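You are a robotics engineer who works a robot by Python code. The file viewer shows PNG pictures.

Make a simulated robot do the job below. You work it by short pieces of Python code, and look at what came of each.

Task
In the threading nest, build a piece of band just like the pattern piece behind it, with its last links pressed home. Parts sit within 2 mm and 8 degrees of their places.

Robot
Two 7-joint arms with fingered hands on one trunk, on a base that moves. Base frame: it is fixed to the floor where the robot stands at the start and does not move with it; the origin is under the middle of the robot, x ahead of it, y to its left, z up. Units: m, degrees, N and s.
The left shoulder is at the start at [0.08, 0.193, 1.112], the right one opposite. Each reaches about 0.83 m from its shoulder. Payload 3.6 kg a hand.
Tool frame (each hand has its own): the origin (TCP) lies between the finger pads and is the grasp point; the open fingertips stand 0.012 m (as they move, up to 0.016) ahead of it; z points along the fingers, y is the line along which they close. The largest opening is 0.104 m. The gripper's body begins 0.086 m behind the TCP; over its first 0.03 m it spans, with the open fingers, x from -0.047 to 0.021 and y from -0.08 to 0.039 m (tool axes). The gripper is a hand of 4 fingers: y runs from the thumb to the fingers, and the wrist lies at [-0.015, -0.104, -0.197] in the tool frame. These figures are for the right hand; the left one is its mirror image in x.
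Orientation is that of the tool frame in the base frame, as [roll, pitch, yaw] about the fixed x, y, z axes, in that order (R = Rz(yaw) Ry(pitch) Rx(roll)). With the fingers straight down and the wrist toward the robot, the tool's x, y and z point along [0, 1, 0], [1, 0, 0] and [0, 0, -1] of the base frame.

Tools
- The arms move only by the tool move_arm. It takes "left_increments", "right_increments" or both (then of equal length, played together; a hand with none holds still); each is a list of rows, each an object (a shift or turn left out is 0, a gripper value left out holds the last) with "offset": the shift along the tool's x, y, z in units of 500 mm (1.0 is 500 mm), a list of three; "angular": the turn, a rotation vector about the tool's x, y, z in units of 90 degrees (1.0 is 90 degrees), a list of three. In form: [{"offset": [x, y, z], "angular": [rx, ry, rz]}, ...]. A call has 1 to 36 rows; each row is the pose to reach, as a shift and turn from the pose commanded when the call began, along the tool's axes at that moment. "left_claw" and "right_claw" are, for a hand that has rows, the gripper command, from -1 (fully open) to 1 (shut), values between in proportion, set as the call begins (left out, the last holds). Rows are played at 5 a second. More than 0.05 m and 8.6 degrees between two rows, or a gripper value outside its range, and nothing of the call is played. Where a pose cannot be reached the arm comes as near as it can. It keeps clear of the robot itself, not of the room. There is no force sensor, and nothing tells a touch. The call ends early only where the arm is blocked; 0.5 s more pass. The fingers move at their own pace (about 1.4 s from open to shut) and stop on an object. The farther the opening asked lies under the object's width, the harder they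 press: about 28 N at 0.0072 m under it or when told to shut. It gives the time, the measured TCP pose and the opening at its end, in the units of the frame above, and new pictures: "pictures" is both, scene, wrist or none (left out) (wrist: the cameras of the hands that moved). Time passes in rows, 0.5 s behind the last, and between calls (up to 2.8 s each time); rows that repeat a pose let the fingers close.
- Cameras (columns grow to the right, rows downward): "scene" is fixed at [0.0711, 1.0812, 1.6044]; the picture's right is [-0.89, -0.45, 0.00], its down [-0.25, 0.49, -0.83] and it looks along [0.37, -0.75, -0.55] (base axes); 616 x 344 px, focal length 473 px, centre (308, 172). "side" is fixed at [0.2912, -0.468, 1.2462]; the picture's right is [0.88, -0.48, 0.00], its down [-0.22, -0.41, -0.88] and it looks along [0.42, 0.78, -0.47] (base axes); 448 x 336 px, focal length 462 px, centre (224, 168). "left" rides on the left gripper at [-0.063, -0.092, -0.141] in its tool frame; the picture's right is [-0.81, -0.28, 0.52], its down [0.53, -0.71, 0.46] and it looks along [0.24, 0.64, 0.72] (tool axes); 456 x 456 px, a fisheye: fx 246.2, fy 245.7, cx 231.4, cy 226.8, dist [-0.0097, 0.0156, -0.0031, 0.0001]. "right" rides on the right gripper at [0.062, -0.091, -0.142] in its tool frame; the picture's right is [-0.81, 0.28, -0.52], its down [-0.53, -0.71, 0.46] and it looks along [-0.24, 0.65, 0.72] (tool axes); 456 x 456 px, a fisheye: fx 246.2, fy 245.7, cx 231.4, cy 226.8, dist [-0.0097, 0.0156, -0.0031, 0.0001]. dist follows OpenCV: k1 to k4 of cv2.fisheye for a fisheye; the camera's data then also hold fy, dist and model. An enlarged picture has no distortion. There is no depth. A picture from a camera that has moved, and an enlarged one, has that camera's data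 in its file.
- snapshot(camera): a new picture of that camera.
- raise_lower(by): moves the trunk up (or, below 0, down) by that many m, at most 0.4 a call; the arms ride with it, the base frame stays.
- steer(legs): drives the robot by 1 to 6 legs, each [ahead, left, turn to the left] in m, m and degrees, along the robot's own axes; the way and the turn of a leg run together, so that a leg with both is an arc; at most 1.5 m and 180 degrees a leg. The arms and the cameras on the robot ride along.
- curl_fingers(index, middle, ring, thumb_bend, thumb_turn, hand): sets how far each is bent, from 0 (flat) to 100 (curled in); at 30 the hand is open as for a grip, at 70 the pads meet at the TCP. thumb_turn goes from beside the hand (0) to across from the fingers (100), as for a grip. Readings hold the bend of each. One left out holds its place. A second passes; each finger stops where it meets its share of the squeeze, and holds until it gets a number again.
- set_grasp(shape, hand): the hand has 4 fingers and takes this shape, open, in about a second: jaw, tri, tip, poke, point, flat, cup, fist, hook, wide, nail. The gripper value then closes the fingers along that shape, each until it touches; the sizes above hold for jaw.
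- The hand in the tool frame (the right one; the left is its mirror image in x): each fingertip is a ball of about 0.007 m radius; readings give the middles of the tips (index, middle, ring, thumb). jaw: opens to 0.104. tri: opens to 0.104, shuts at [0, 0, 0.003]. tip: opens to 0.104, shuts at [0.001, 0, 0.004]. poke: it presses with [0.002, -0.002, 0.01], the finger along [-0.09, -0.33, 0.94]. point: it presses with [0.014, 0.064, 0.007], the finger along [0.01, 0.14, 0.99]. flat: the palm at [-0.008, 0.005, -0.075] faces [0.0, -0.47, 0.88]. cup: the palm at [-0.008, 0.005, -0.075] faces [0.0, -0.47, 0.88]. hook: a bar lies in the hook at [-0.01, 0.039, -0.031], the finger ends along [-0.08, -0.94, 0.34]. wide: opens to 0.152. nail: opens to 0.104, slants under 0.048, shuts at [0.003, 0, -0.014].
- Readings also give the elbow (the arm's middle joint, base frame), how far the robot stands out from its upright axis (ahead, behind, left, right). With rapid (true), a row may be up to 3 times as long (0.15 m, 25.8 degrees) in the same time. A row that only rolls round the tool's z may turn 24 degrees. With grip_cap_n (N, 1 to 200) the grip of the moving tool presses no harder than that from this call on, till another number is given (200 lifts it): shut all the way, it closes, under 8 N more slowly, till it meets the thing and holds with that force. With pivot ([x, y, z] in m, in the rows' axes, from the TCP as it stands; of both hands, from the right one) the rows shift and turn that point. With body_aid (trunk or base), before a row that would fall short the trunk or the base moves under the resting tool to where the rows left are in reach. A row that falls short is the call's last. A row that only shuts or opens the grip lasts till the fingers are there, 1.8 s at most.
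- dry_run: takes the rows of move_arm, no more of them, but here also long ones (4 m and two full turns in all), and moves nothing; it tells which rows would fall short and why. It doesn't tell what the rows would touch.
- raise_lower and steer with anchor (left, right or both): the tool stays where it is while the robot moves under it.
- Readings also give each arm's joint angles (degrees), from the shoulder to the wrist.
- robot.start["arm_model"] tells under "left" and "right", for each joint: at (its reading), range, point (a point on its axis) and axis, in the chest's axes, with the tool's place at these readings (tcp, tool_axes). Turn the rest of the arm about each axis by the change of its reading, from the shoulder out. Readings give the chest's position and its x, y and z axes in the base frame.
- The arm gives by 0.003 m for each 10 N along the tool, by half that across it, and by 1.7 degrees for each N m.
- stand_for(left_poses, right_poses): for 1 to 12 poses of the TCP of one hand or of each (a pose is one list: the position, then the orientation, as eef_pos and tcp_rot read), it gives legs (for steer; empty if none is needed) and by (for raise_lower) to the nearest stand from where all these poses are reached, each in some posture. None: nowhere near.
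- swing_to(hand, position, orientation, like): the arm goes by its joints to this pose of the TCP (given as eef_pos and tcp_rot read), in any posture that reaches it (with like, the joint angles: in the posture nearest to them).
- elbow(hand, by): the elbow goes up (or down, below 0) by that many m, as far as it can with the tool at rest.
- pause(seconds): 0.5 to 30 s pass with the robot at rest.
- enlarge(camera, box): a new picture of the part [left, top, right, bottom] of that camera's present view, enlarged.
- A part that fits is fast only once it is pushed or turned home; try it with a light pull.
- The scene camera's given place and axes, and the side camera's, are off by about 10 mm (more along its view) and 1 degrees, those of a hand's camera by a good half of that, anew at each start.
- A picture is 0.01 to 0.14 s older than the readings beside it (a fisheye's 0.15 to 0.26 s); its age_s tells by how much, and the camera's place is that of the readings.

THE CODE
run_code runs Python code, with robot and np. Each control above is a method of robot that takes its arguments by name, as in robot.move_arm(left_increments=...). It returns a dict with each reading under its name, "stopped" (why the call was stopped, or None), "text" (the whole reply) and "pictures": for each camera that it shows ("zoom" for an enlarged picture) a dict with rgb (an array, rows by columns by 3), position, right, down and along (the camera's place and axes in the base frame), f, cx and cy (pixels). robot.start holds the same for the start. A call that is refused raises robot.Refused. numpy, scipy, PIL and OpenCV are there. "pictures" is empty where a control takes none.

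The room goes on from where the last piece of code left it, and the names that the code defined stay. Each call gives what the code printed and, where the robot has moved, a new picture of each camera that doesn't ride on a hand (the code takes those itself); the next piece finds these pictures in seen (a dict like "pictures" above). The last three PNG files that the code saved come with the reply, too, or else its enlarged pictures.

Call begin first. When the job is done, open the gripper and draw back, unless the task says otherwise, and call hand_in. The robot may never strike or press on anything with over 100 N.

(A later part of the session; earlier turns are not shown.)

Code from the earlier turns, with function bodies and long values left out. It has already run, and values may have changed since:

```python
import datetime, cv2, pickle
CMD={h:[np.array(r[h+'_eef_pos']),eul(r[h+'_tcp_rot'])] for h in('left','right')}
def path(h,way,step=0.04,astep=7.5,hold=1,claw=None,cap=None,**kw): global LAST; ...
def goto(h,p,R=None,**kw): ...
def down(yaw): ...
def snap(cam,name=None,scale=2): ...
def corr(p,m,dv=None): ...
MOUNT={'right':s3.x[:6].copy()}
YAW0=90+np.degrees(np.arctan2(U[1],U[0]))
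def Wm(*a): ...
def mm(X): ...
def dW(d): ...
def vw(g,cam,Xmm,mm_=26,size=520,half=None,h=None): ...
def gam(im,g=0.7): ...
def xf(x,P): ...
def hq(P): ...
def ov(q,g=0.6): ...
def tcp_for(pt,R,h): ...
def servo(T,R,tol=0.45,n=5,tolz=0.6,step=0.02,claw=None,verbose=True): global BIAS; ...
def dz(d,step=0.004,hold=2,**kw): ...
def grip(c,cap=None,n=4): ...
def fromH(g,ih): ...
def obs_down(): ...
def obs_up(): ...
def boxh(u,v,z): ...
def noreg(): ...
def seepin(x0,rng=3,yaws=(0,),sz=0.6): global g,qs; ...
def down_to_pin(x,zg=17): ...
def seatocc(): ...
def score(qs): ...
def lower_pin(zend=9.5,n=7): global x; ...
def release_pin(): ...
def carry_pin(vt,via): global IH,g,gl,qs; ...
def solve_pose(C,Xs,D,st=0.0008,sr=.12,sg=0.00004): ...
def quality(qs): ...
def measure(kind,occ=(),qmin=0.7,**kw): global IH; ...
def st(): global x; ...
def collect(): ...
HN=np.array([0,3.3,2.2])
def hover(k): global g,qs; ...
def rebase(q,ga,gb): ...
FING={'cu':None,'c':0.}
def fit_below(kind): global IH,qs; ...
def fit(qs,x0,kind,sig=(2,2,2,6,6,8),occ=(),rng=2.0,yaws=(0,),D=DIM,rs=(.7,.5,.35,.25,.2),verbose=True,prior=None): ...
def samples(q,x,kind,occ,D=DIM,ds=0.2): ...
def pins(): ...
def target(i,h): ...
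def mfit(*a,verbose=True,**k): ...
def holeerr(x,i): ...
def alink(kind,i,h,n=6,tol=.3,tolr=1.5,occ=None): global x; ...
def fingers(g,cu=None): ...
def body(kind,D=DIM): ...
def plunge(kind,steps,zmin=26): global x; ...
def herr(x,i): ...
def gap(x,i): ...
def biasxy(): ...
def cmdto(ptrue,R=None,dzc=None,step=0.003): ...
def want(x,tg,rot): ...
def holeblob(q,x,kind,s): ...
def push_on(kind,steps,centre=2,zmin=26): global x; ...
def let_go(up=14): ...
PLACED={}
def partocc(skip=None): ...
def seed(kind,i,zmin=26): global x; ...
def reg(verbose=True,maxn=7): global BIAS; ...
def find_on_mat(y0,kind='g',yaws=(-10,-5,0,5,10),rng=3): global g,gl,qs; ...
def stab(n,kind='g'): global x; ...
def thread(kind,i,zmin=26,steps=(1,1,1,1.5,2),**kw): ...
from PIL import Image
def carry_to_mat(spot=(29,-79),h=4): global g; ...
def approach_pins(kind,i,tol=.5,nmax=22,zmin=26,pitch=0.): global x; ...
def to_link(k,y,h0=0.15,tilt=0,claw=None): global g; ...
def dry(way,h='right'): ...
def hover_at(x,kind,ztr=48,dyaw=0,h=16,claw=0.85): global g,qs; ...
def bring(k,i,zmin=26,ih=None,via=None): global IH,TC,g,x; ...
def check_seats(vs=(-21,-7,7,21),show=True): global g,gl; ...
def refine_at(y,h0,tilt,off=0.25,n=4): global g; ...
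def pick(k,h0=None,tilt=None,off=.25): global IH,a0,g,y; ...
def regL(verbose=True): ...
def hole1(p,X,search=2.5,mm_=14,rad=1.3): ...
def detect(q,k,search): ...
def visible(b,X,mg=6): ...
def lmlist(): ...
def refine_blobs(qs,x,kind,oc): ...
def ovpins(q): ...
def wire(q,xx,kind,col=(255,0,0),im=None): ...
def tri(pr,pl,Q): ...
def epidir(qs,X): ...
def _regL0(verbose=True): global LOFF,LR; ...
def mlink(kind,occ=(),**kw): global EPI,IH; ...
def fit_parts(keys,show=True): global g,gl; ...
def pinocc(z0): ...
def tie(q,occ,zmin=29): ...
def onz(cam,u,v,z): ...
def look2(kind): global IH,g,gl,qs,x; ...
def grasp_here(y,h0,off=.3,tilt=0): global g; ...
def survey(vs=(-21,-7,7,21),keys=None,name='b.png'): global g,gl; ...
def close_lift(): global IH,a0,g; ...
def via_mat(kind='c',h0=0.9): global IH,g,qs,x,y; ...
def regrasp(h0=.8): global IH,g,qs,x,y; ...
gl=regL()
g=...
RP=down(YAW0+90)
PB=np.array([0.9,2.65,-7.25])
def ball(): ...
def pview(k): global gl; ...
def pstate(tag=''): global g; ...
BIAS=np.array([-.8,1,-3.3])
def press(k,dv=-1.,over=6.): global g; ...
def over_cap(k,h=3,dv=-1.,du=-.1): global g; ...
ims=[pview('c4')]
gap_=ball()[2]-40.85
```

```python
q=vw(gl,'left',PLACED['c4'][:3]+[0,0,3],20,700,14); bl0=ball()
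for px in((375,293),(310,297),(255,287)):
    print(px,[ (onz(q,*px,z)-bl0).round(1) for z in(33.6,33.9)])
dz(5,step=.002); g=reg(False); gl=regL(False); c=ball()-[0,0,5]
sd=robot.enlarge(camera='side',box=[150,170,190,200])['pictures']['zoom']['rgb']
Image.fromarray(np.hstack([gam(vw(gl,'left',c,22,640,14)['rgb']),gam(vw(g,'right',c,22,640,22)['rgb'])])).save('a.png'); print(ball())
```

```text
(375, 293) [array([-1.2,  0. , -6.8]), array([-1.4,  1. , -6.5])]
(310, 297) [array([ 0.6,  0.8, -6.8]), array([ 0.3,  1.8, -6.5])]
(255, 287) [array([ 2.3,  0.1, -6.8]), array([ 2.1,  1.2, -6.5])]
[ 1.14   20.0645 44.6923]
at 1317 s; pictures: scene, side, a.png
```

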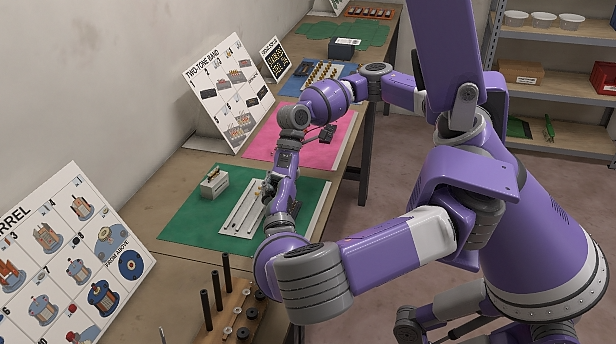

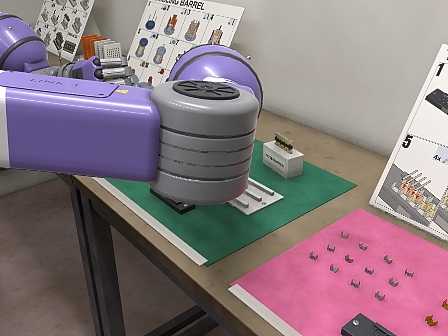

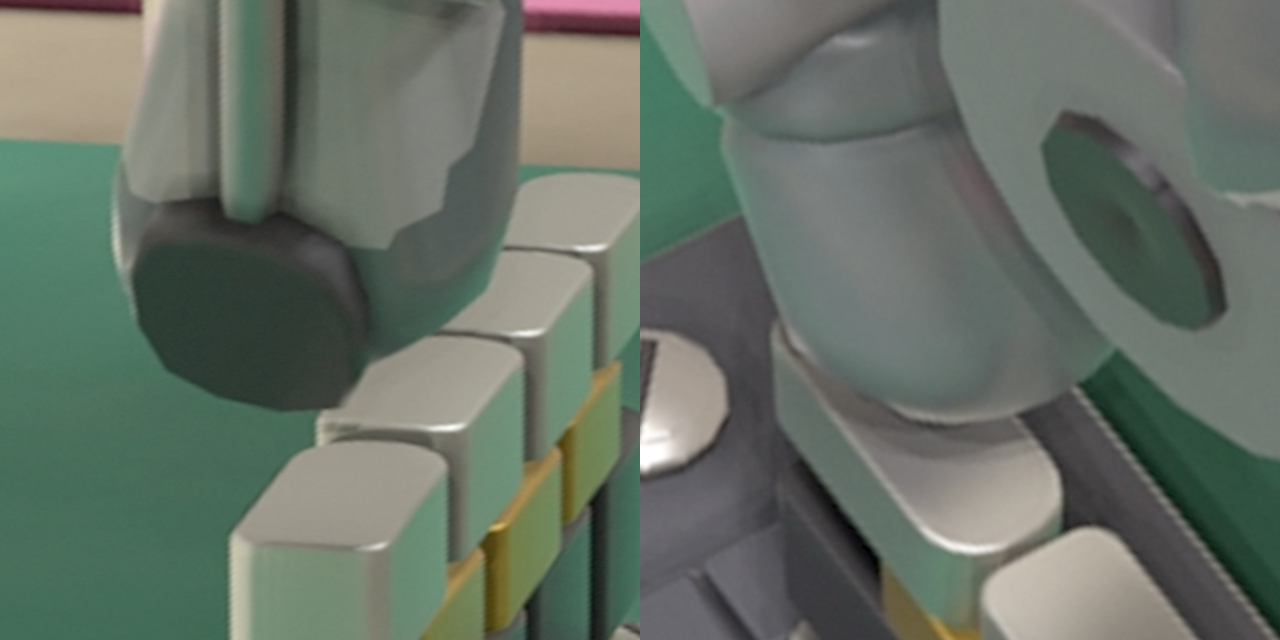

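```python
t0=over_cap('c4',2.2,-4.4,.45); ims=[pview('c4')]; gap_=ball()[2]-40.85
for j,d in enumerate([gap_+1]+[1.8]*3):
    goto('right',CMD['right'][0]+dW([0,0,-d] if j==0 else [0,-.2,-d]),step=.001,hold=2); t=pstate(); print('  ~%.0f N'%((t[2]-t0[2])/.3)); ims.append(pview('c4'))
    if abs(ball()[0]-.4)>1.6: print('off centre'); break
dz(10,step=.002); goto('right',Wm(20,-30,70),RP,step=.012,hold=3); BIAS[:]=[-.8,1,-3.3]; robot.pause(seconds=.6)
Image.fromarray(np.hstack(ims[:5])[:,:1990]).save('b.png'); fit_parts(['c1','c2','c3','c4'])
```

```text
servo err [-0.15 -0.23 -0.11]
over cmd [ 3.3 15.7 53.4] ball [ 0.65 16.9  43.15] t-c [ 0.03  0.35 -3.04] rot [-0.12 -0.09 -0.2 ] tip [ 1.8 -1.1  3.5] 71.0
 cmd [ 3.3 15.7 50.1] ball [ 0.67 17.31 40.99] t-c [ 0.05  0.75 -1.89] rot [-0.06 -0.08 -0.2 ] tip [ 1.8 -1.1  3.5] 71.0
  ~4 N
 cmd [ 3.3 15.5 48.3] ball [ 0.78 17.42 41.32] t-c [0.15 1.05 0.23] rot [ 0.03 -0.14 -0.21] tip [1.8 0.1 3.2] 71.0
  ~11 N
 cmd [ 3.3 15.3 46.5] ball [ 0.59 17.34 41.08] t-c [-0.04  1.15  1.79] rot [ 0.15 -0.14 -0.21] tip [1.8 0.1 3.2] 71.0
  ~16 N
 cmd [ 3.3 15.1 44.7] ball [ 0.96 17.44 40.95] t-c [0.33 1.45 3.47] rot [ 0.2  -0.22 -0.22] tip [2.1 0.6 2.9] 71.0
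  ~22 N
c1 [ -0.11 -20.75  29.33  -0.     1.34  -0.47] [(174, 179), (87, 87)]
c2 [-0.25 -6.59 29.37 -1.16  3.16 -0.03] [(135, 152), (74, 88)]
c3 [-0.29  7.4  29.4  -1.26  4.05 -0.68] [(127, 147), (82, 94)]
c4 [-0.01 21.17 29.42  0.21  1.32 -0.05] [(138, 142), (75, 137)]
at 1328 s; pictures: scene, side, b.png, a.png
```

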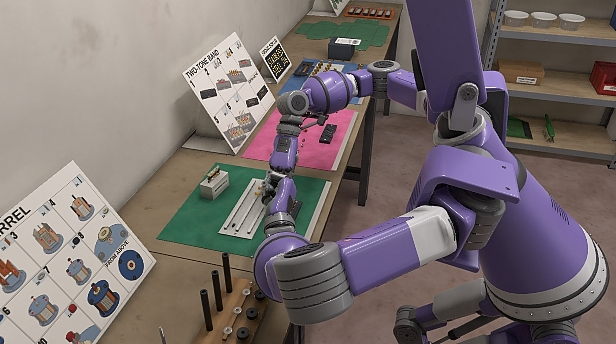

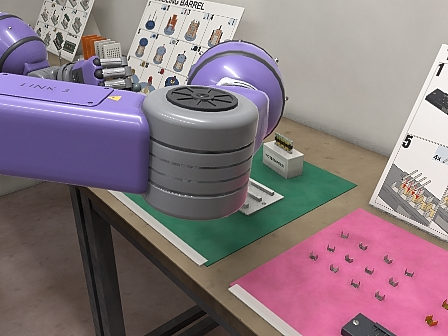

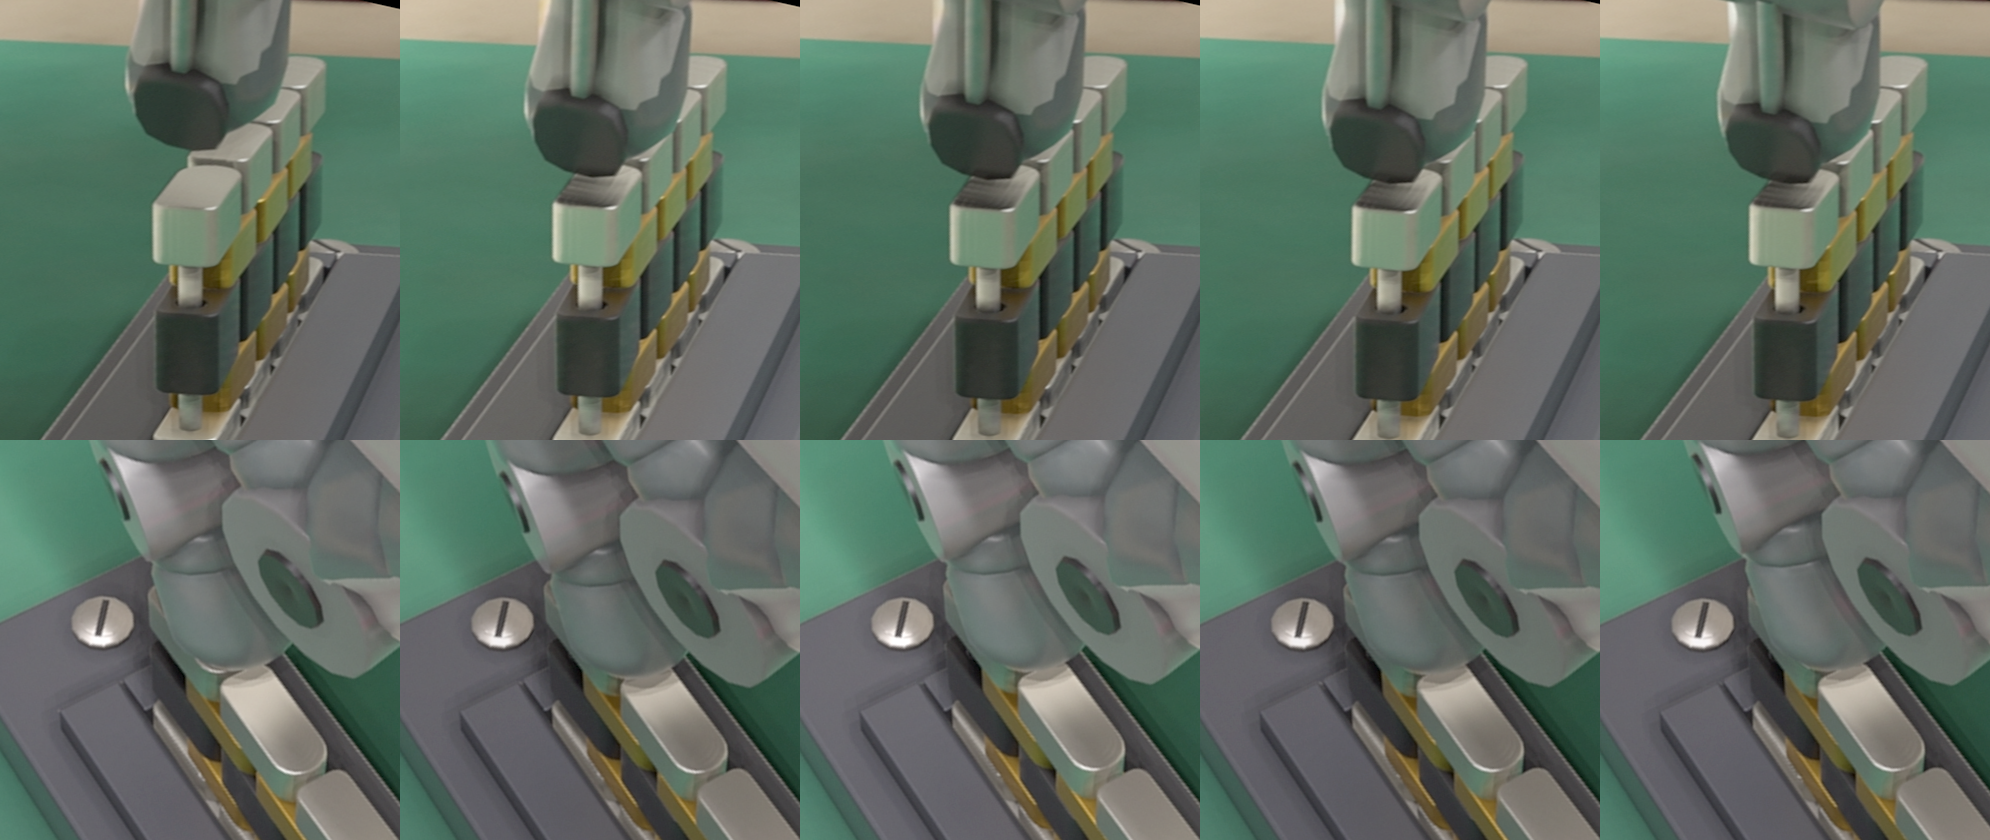

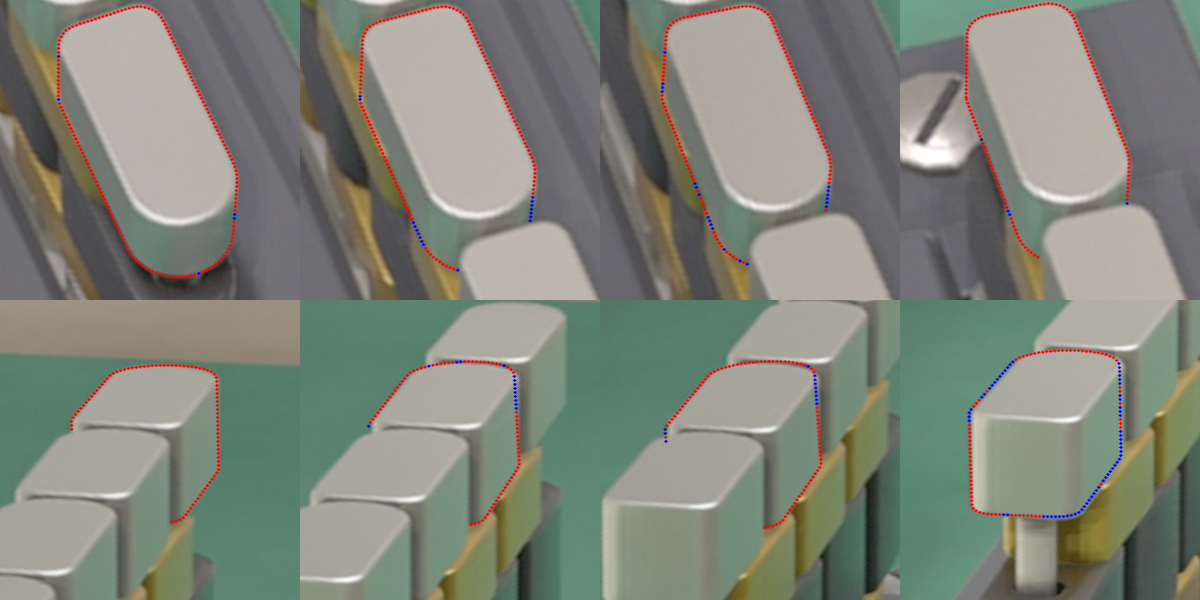

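```python
SKIP=set(); path('right',[(Wm(40,-60,100),down(YAW0+45)),(Wm(120,-120,95),down(YAW0))],step=.025,hold=3); BIAS[:]=[-1,.3,-2]; robot.pause(seconds=.6)
try: g=reg()
except Exception as e: print(e); b=snap('right'); g={'b':b,'bc':corr(b,MOUNT['right'])}
gl=regL()
Q=[vw(g,'right',(235,-42,50),110,900,60,h=700),vw(gl,'left',(235,-42,50),110,900,40,h=700)]; Image.fromarray(np.hstack([gam(q['rgb']) for q in Q])).save('a.png')
```

```text
reg 9 of 9 rms 0.023 true-cmd [-1.48 -0.75 -2.92]
regL 7 of 7 [0.   0.01 0.01 0.01 0.01 0.01 0.01] cam [-48.61 242.55  97.27]
at 1332 s; pictures: scene, side, a.png
```

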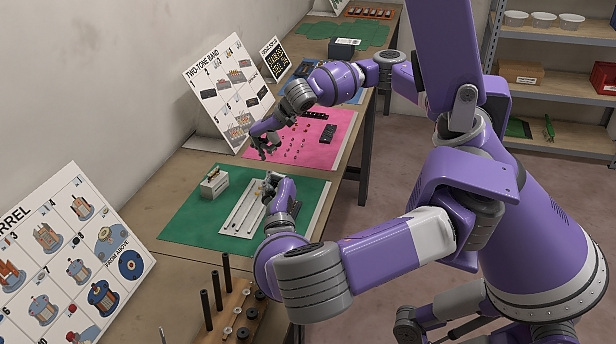

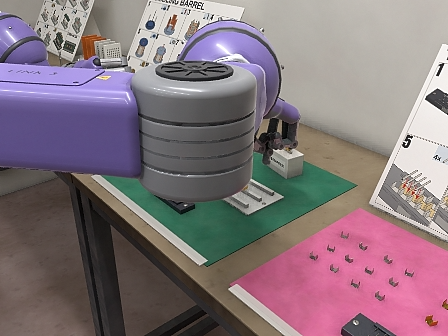

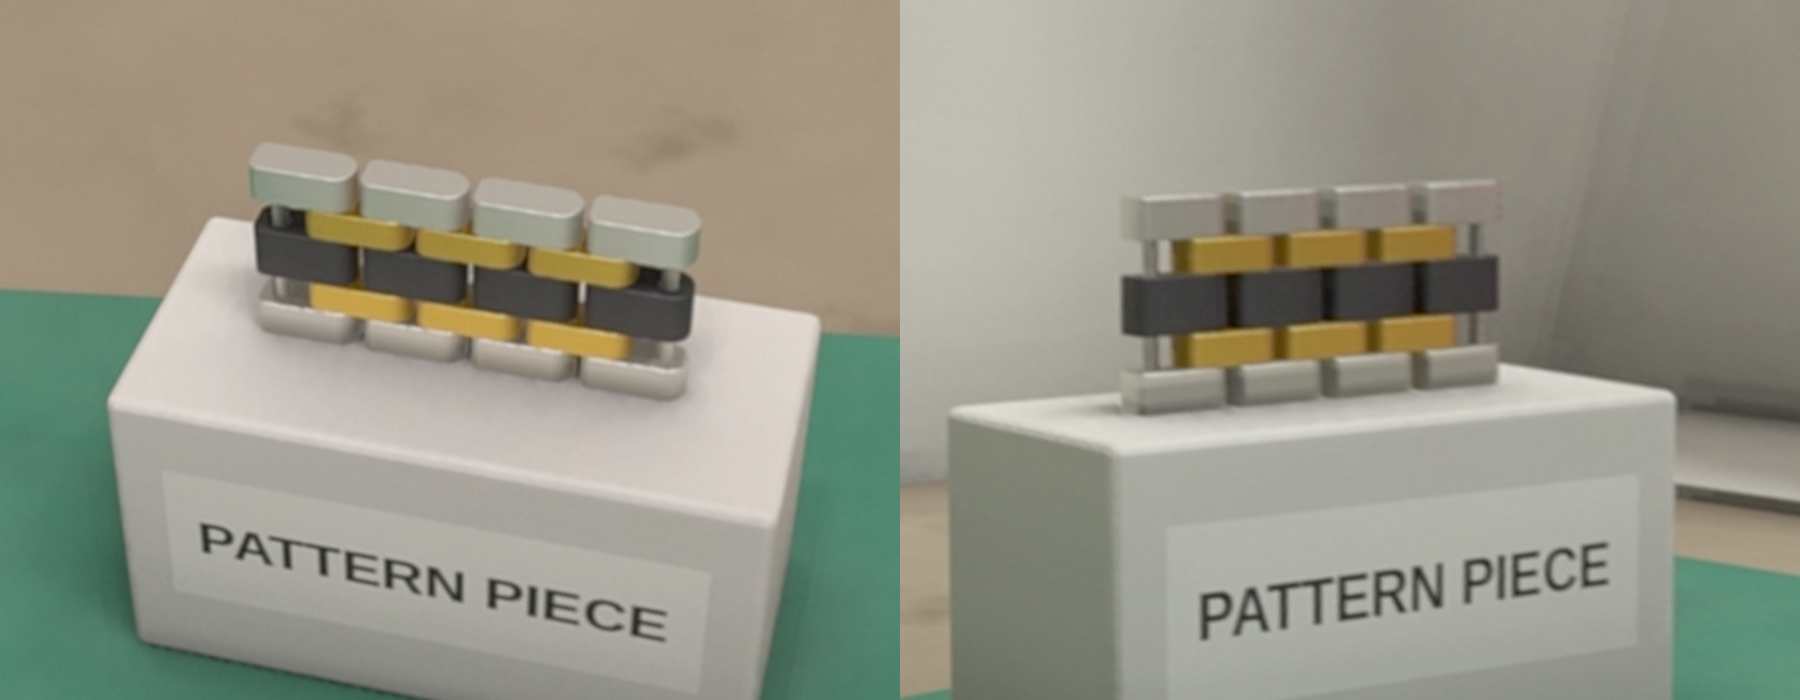

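```python
r=tri((303,159),(272,196),Q); print(r); P0=r[0]; ims=[]; out={}
for j in(0,3):
  for nm,kind,dz_ in(('cap','c',-5),('black','k',-16.4),('base','c',-26)):
    x0=np.r_[P0+[0,-14*j,dz_],0,0,0]; c=x0[:3]+[0,0,2]; qq=[vw(g,'right',c,26,520,16),vw(gl,'left',c,26,520,10)]
    oc=[hq(xf(np.r_[P0+[0,-14*jj+dv,z_],0,0,0],body(kd)[0])) for kd,z_,dv,n in(('c',-5,0,4),('g',-9.2,-7,3),('k',-16.4,0,4),('g',-20.6,-7,3),('c',-26,0,4)) for jj in range(n) if not(z_==dz_ and jj==j)]
    xx=fit(qq,x0,kind,sig=(1,1,1,.5,.5,1),occ=oc,rng=0,rs=(.8,.6,.45,.35,.25,.2),verbose=False); out[nm,j]=xx; print(j,nm,xx.round(2),[(int(q['fit'][1].sum()),len(q['fit'][1])) for q in qq])
    ims.append(np.vstack([ov(q)[100:420,100:420] for q in qq]))
Image.fromarray(np.hstack(ims)).save('a.png')
for j in(0,3): print('cap-base',(out['cap',j]-out['base',j])[2].round(2),'black-base',(out['black',j]-out['base',j])[2].round(2))
```

```text
(array([246.51, -23.24,  69.26]), -0.11, array([-0.48, -0.45, -0.75]))
0 cap [246.2  -23.4   64.15   0.52   0.04  -9.46] [(165, 189), (128, 174)]
0 black [246.03 -23.45  52.77   0.24  -0.08 -10.91] [(143, 184), (147, 170)]
0 base [246.53 -23.24  43.25   0.7   -0.13  -0.05] [(85, 145), (99, 144)]
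3 cap [246.36 -64.92  63.41   0.11   0.03  -0.15] [(35, 184), (62, 109)]
3 black [246.69 -65.13  52.88   0.1    0.01  -9.63] [(81, 183), (15, 108)]
3 base [246.3  -64.96  43.58   1.23  -0.    -0.19] [(57, 141), (45, 96)]
cap-base 20.91 black-base 9.52
cap-base 19.83 black-base 9.3
at 1332 s; pictures: a.png
```

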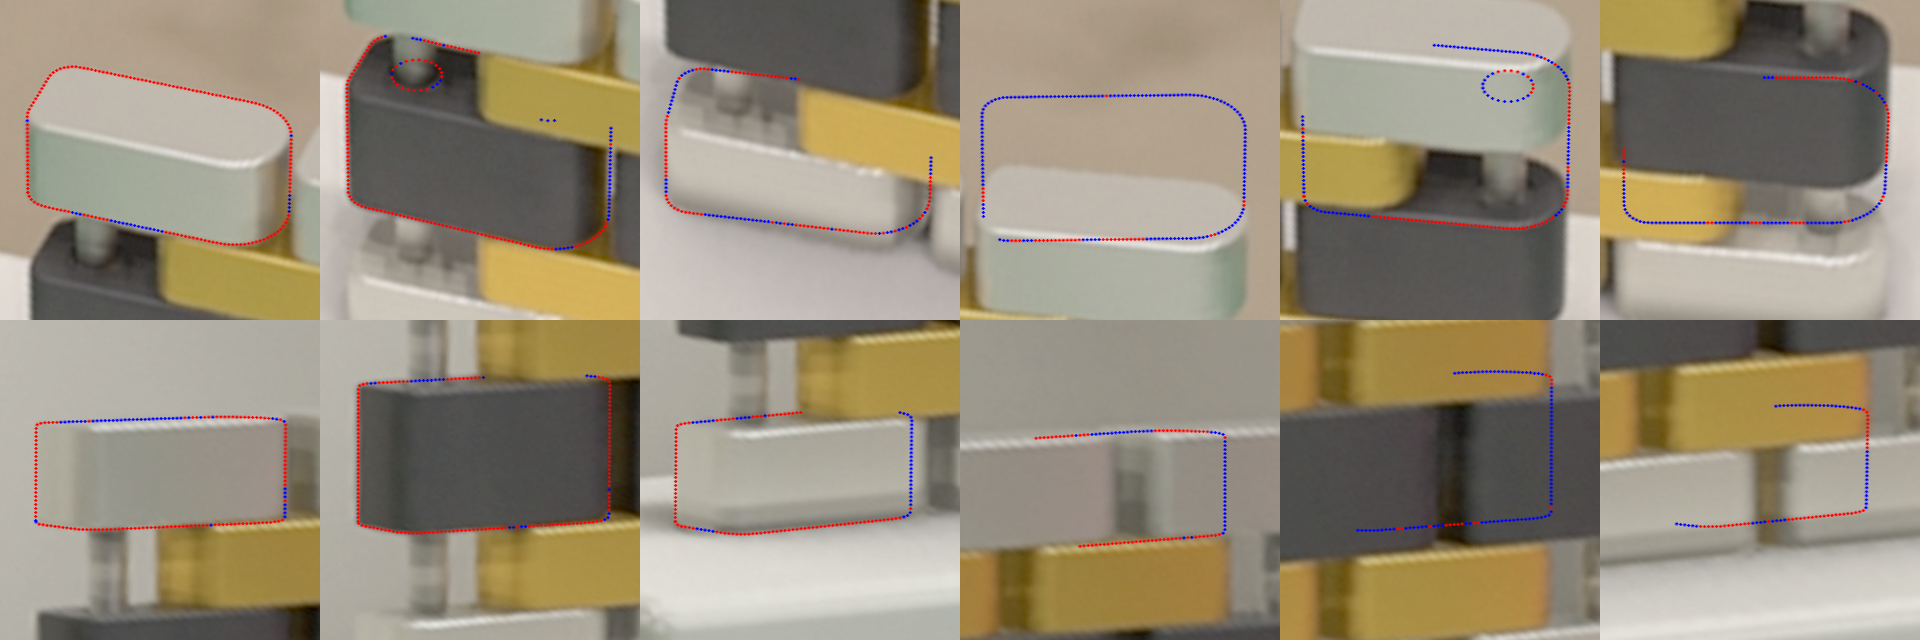

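```python
goto('right',Wm(30,-30,85),down(YAW0),step=.025,hold=1); LAST=robot.set_grasp(shape='nail',hand='right'); grip(0.85,5,8); FING['cu']=None; BIAS[:]=[-1,.2,-2]
def pull(k,lift=2.4):
    global g,gl
    y=PLACED[k].copy(); y[3:]=0; R=down(YAW0); T=tcp_for(y[:3]+[0,0,1.0],R,HN+[-.8,0,0])
    goto('right',Wm(T-BIAS+[0,0,16]),R,step=.012,hold=2); g=servo(T+[0,0,5.5],R,tol=.55,n=4,tolz=.8,step=.005,verbose=False)
    dz(T[2]-mm(g['p'])[2],step=.002); g=reg(False); e=T-mm(g['p']); print(k,'err',e.round(2)); assert np.hypot(*e[:2])<1.3
    def im():
        global gl
        gl=regL(False); return gam(vw(gl,'left',(0,4,22),24,480,24,h=760)['rgb'])
    grip(1.0,1.5,14); a=im(); dz(lift,step=.001,hold=3); b=im(); dz(-lift,step=.001,hold=2); grip(.9,5,3); grip(.85,5,2); dz(16,step=.005); c=im()
    return np.hstack([a,b,c])
Image.fromarray(pull('c4')).save('a.png')
```

```text
w 0.0086 [0.0044, 0.0112, -0.0135] [0.0027, -0.0117, -0.0147] [74.0, 93.0, 95.0, 50.0, 100.0]
c4 err [0.08 0.1  0.35]
w 0.0024 [0.0041, 0.0065, -0.0141] [0.0027, -0.0101, -0.0148] [75.0, 94.0, 97.0, 50.0, 100.0]
w 0.0056 [0.0031, 0.0096, -0.0126] [0.0016, -0.0111, -0.0152] [74.0, 93.0, 95.0, 50.0, 100.0]
w 0.0075 [0.0041, 0.0104, -0.0144] [0.0016, -0.0111, -0.0152] [74.0, 93.0, 95.0, 50.0, 100.0]
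at 1353 s; pictures: scene, side, a.png
```

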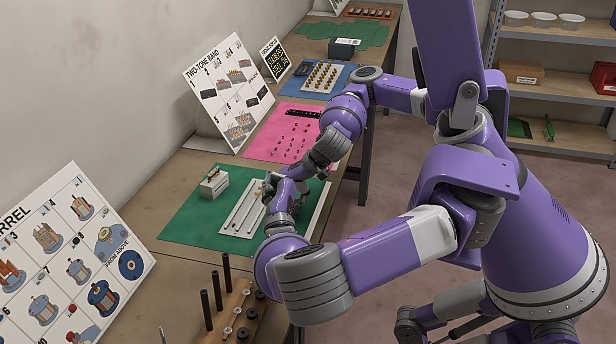

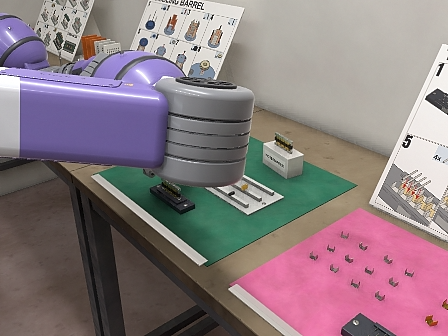

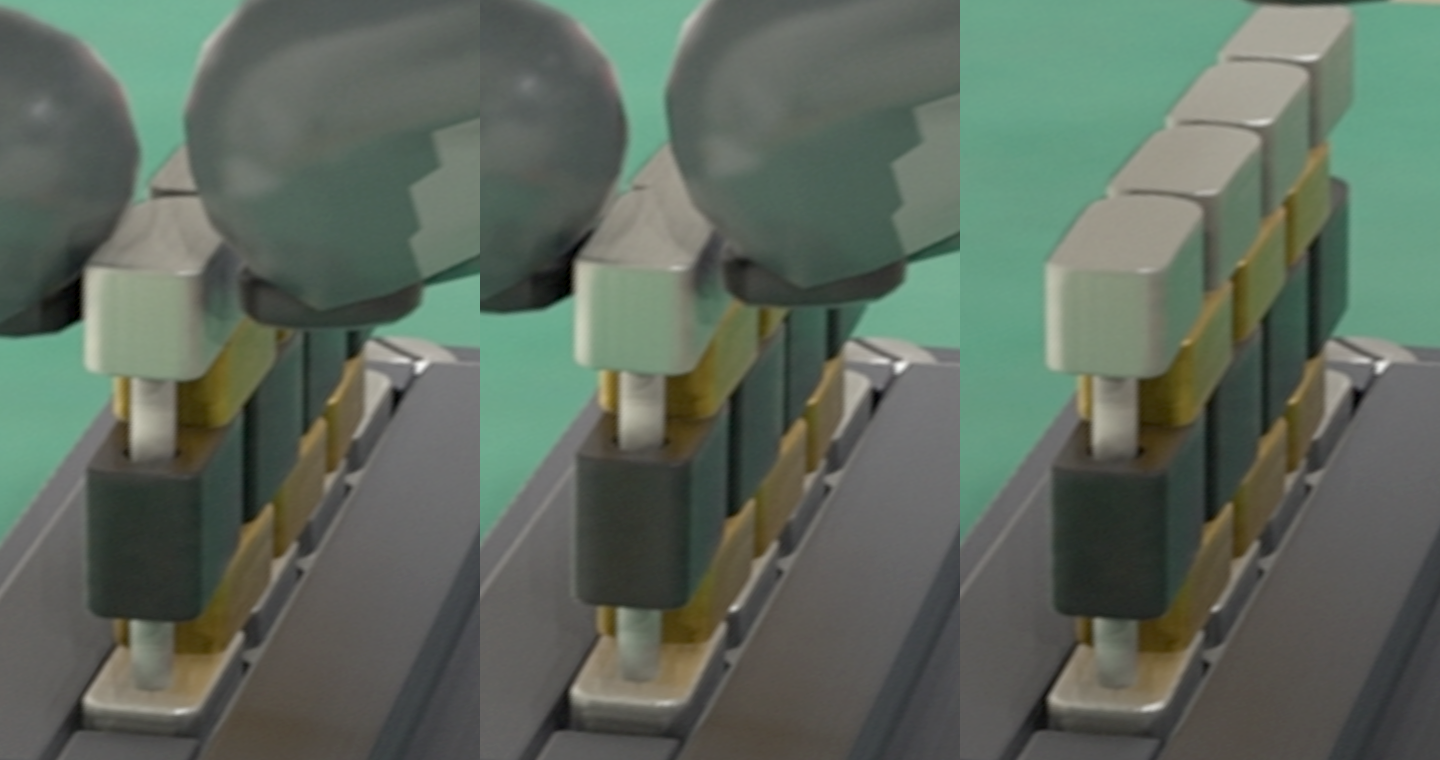

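```python
def pull(k,lift=3.0):
    global g,gl
    y=PLACED[k].copy(); y[3:]=0; R=down(YAW0); T=tcp_for(y[:3]+[0,0,1.0],R,HN+[-.8,0,0])
    goto('right',Wm(T-BIAS+[0,0,16]),R,step=.012,hold=2); g=servo(T+[0,0,5.5],R,tol=.55,n=4,tolz=.8,step=.005,verbose=False)
    dz(T[2]-mm(g['p'])[2],step=.002); g=reg(False); e=T-mm(g['p']); print(k,'err',e.round(2)); assert np.hypot(*e[:2])<1.3
    def im():
        global gl
        gl=regL(False); a=gam(vw(gl,'left',(0,y[1],23),14,330,20,h=800)['rgb']).copy(); a[::100,:25]=(255,0,0); a[::100,-25:]=(255,0,0); return a
    grip(1.0,1.5,14); a=im(); dz(lift,step=.001,hold=3); b=im(); dz(-lift,step=.001,hold=2); grip(.9,5,3); grip(.85,5,2); dz(16,step=.005)
    return np.hstack([a,b])
PI=[pull(k) for k in('c3','c2','c1')]; Image.fromarray(np.hstack(PI)).save('a.png')
```

```text
c3 err [ 0.06  0.33 -0.4 ]
w 0.0027 [0.0035, 0.0077, -0.0143] [0.0022, -0.0101, -0.0152] [75.0, 95.0, 97.0, 50.0, 100.0]
w 0.0063 [0.0027, 0.0099, -0.0135] [0.002, -0.0111, -0.0158] [74.0, 93.0, 95.0, 50.0, 100.0]
w 0.0083 [0.0035, 0.0105, -0.014] [0.0022, -0.0122, -0.0158] [74.0, 93.0, 95.0, 50.0, 100.0]
c2 err [-0.77  0.16 -0.1 ]
w 0.0017 [0.004, 0.0067, -0.0132] [0.0024, -0.01, -0.0152] [75.0, 95.0, 97.0, 50.0, 100.0]
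w 0.0054 [0.004, 0.0093, -0.0132] [0.001, -0.0107, -0.0149] [74.0, 93.0, 95.0, 50.0, 100.0]
w 0.007 [0.004, 0.011, -0.0131] [0.0023, -0.0122, -0.015] [74.0, 93.0, 95.0, 50.0, 100.0]
c1 err [-0.35  0.53 -0.08]
w 0.0017 [0.0046, 0.0075, -0.0126] [0.002, -0.0104, -0.0147] [75.0, 95.0, 97.0, 50.0, 100.0]
w 0.0059 [0.0041, 0.0097, -0.0131] [0.0023, -0.0098, -0.0147] [74.0, 93.0, 95.0, 50.0, 100.0]
w 0.0078 [0.003, 0.0113, -0.0125] [0.0028, -0.0122, -0.0148] [74.0, 93.0, 95.0, 50.0, 100.0]
at 1395 s; pictures: scene, side, a.png
```

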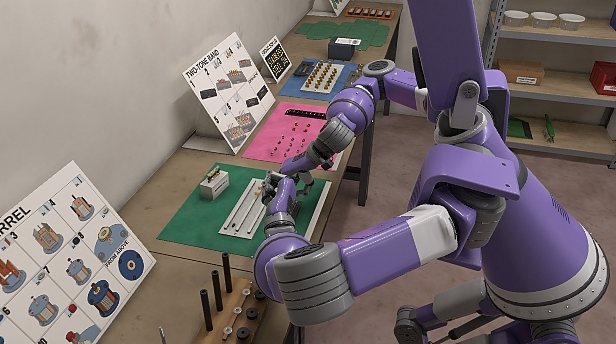

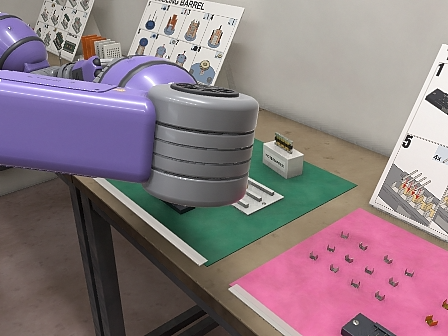

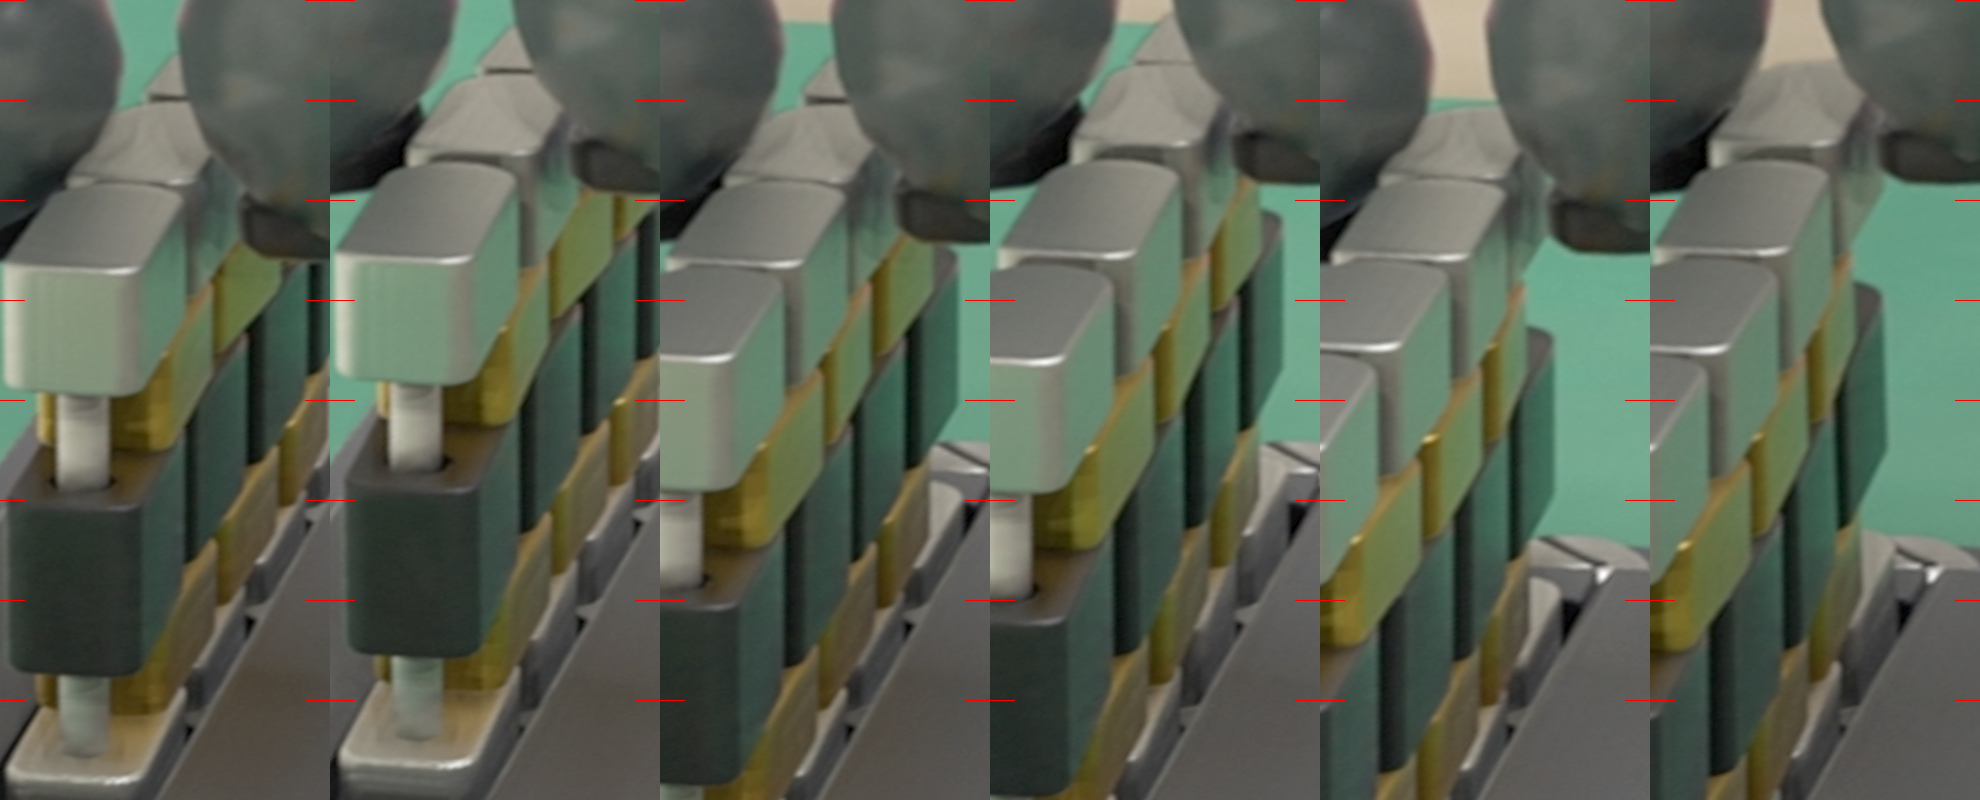

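```python
goto('right',Wm(12,-34,56),down(YAW0),step=.012,hold=2); robot.pause(seconds=.8); fit_parts(['c1','c2','c3','c4'],False)
Q=[vw(g,'right',(0,0,20),70,1000,56,h=760),vw(gl,'left',(0,0,21),34,600,24,h=760)]; Image.fromarray(np.hstack([gam(q['rgb']) for q in Q])).save('a.png')
g=reg(); gl=regL()
path('right',[(Wm(12,-60,110),None),(Wm(-20,-150,150),down(YAW0))],step=.03,hold=2,claw=-1,cap=200); obs_up()
z=robot.enlarge(camera='side',box=[140,120,320,235])['pictures']['zoom']['rgb']; Image.fromarray(cv2.resize(z,None,fx=3,fy=3,interpolation=cv2.INTER_CUBIC)).save('b.png')
```

```text
c1 [ -0.08 -21.05  29.29  -1.56   4.67   0.08] [(163, 188), (72, 87)]
c2 [-0.22 -7.2  29.31 -0.85  3.68  0.82] [(161, 189), (51, 88)]
c3 [-0.29  6.65 29.32 -1.59  4.59 -0.63] [(166, 189), (78, 93)]
c4 [-0.28 20.97 29.51  0.54  3.31  1.61] [(179, 189), (59, 135)]
reg 4 of 4 rms 0.020 true-cmd [-1.85  0.27 -1.9 ]
regL 7 of 7 [0.01 0.02 0.02 0.03 0.02 0.03 0.01] cam [-48.56 242.78  97.3 ]
at 1401 s; pictures: scene, side, a.png, b.png
```

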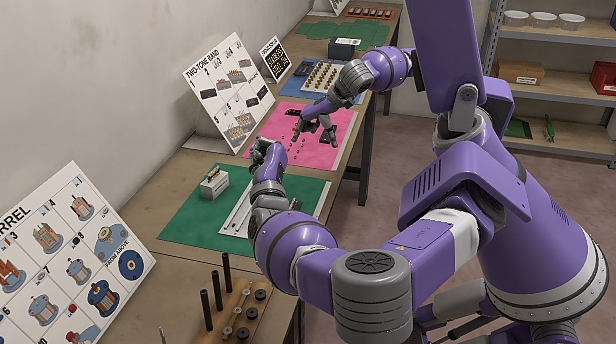

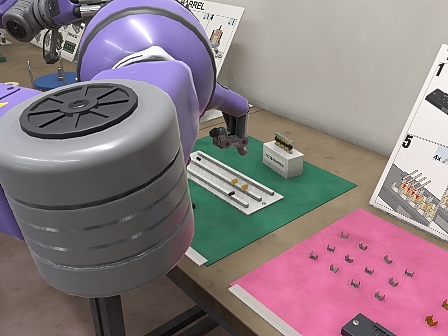

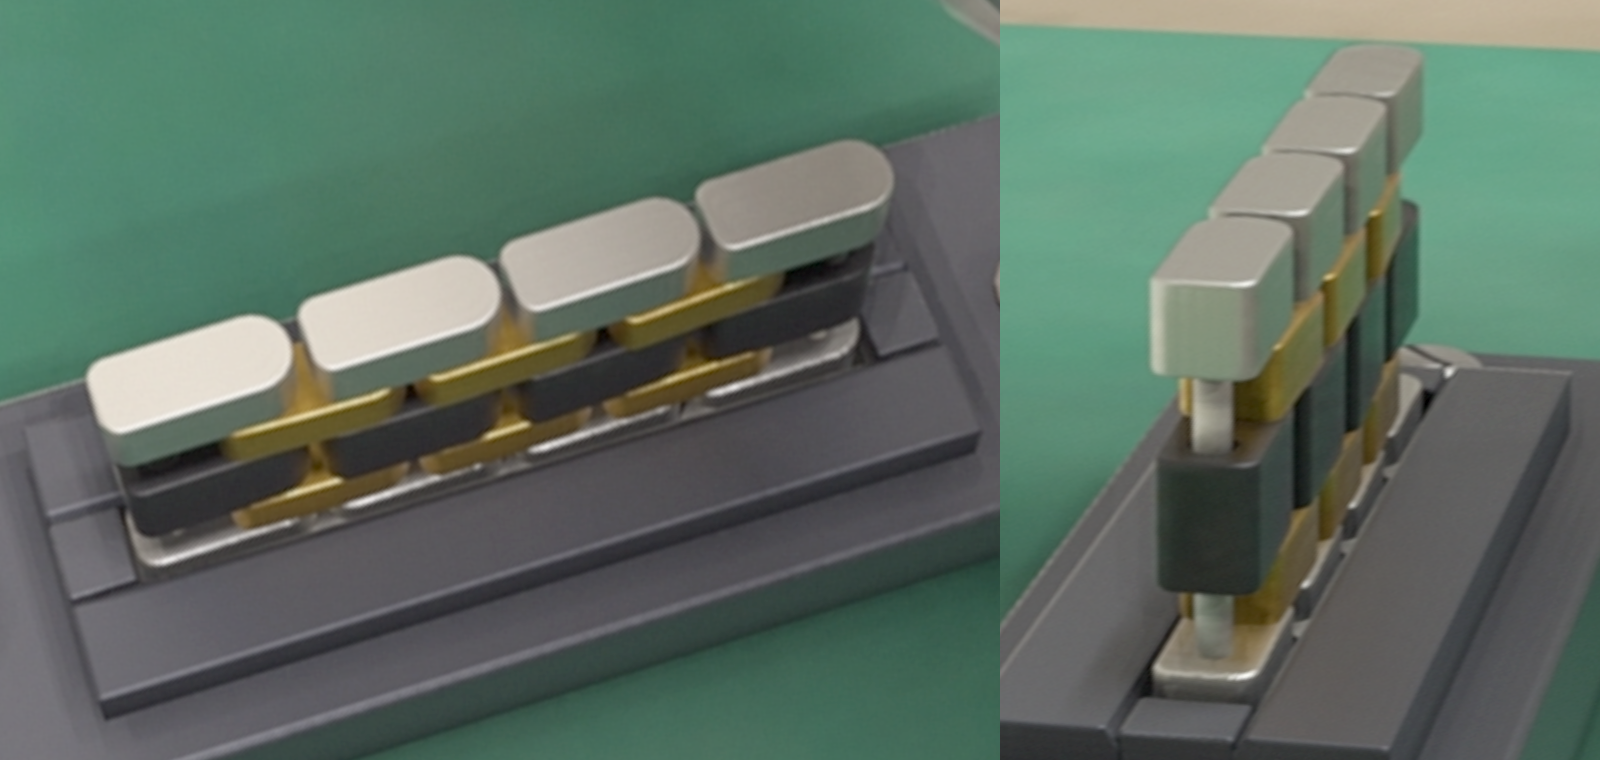

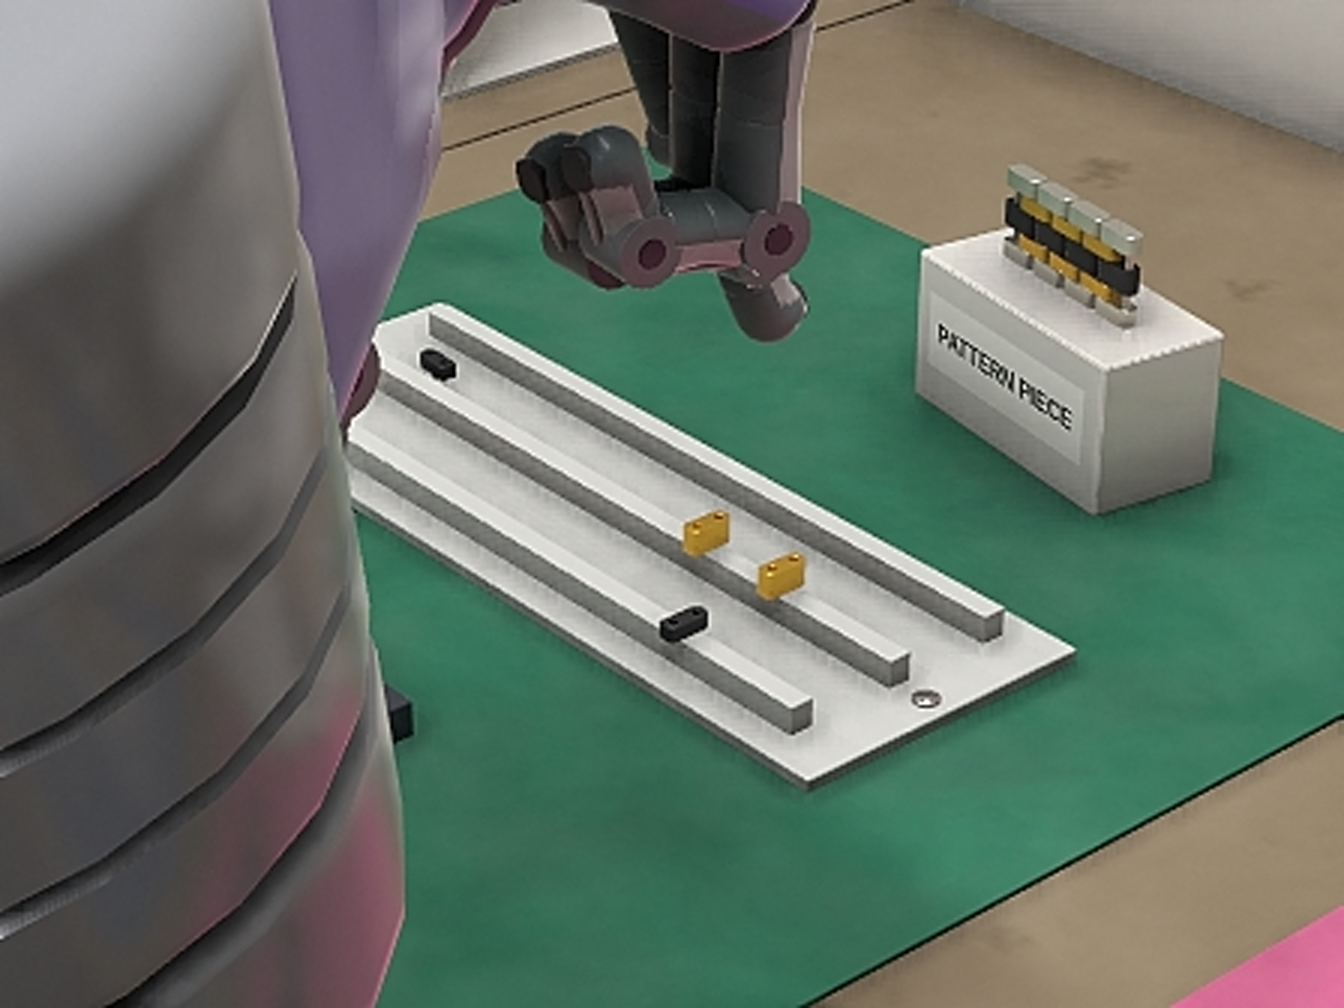

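```python
print(mm(CMD['left'][0]).round(0),LAST['left_eef_pos'])
r=robot.set_grasp(shape='jaw',hand='left'); print(r['stopped'],r['left_gripper_width'],r['right_gripper_width']); robot.pause(seconds=2)
b=snap('right'); gg={'b':b,'bc':corr(b,MOUNT['right'])}
Image.fromarray(np.hstack([gam(vw(gg,'right',(0,0,20),110,800,50,h=700)['rgb']),gam(cv2.resize(b['rgb'],(700,700),interpolation=cv2.INTER_CUBIC))])).save('a.png')
```

```text
[ 42. 187. 316.] [0.5531, 0.3933, 1.1164]
None 0.0925 0.0964
at 1407 s; pictures: scene, side, a.png
```

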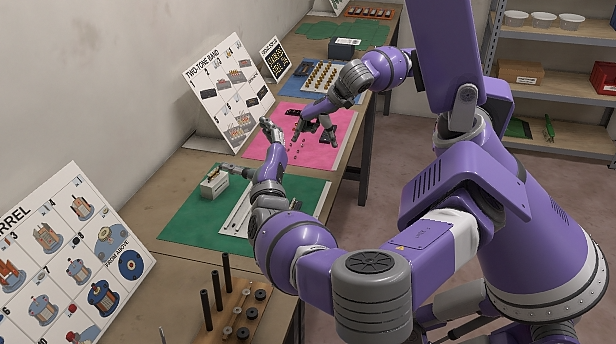

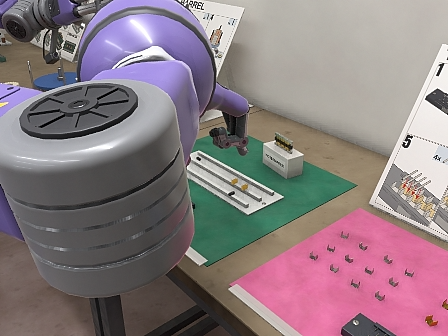

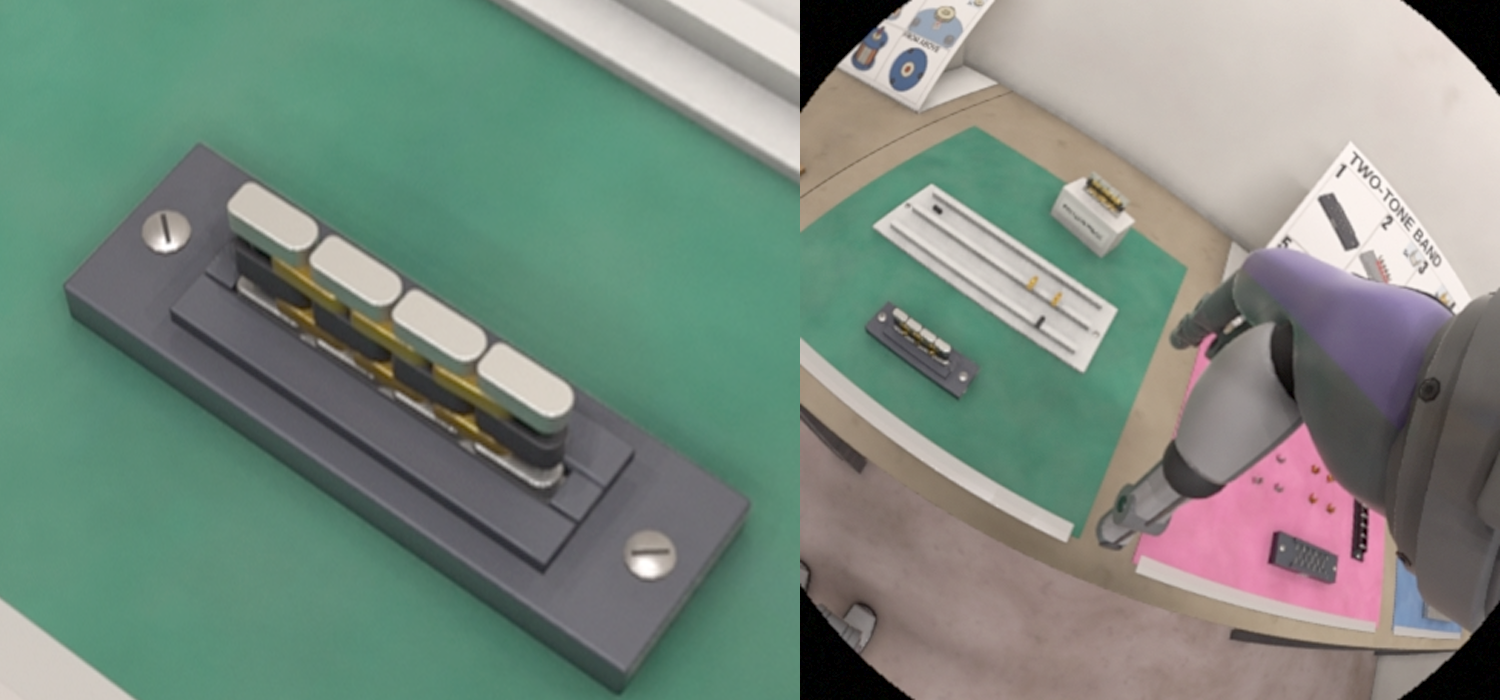

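Request:
hand_in()

```text
Handed in.
```

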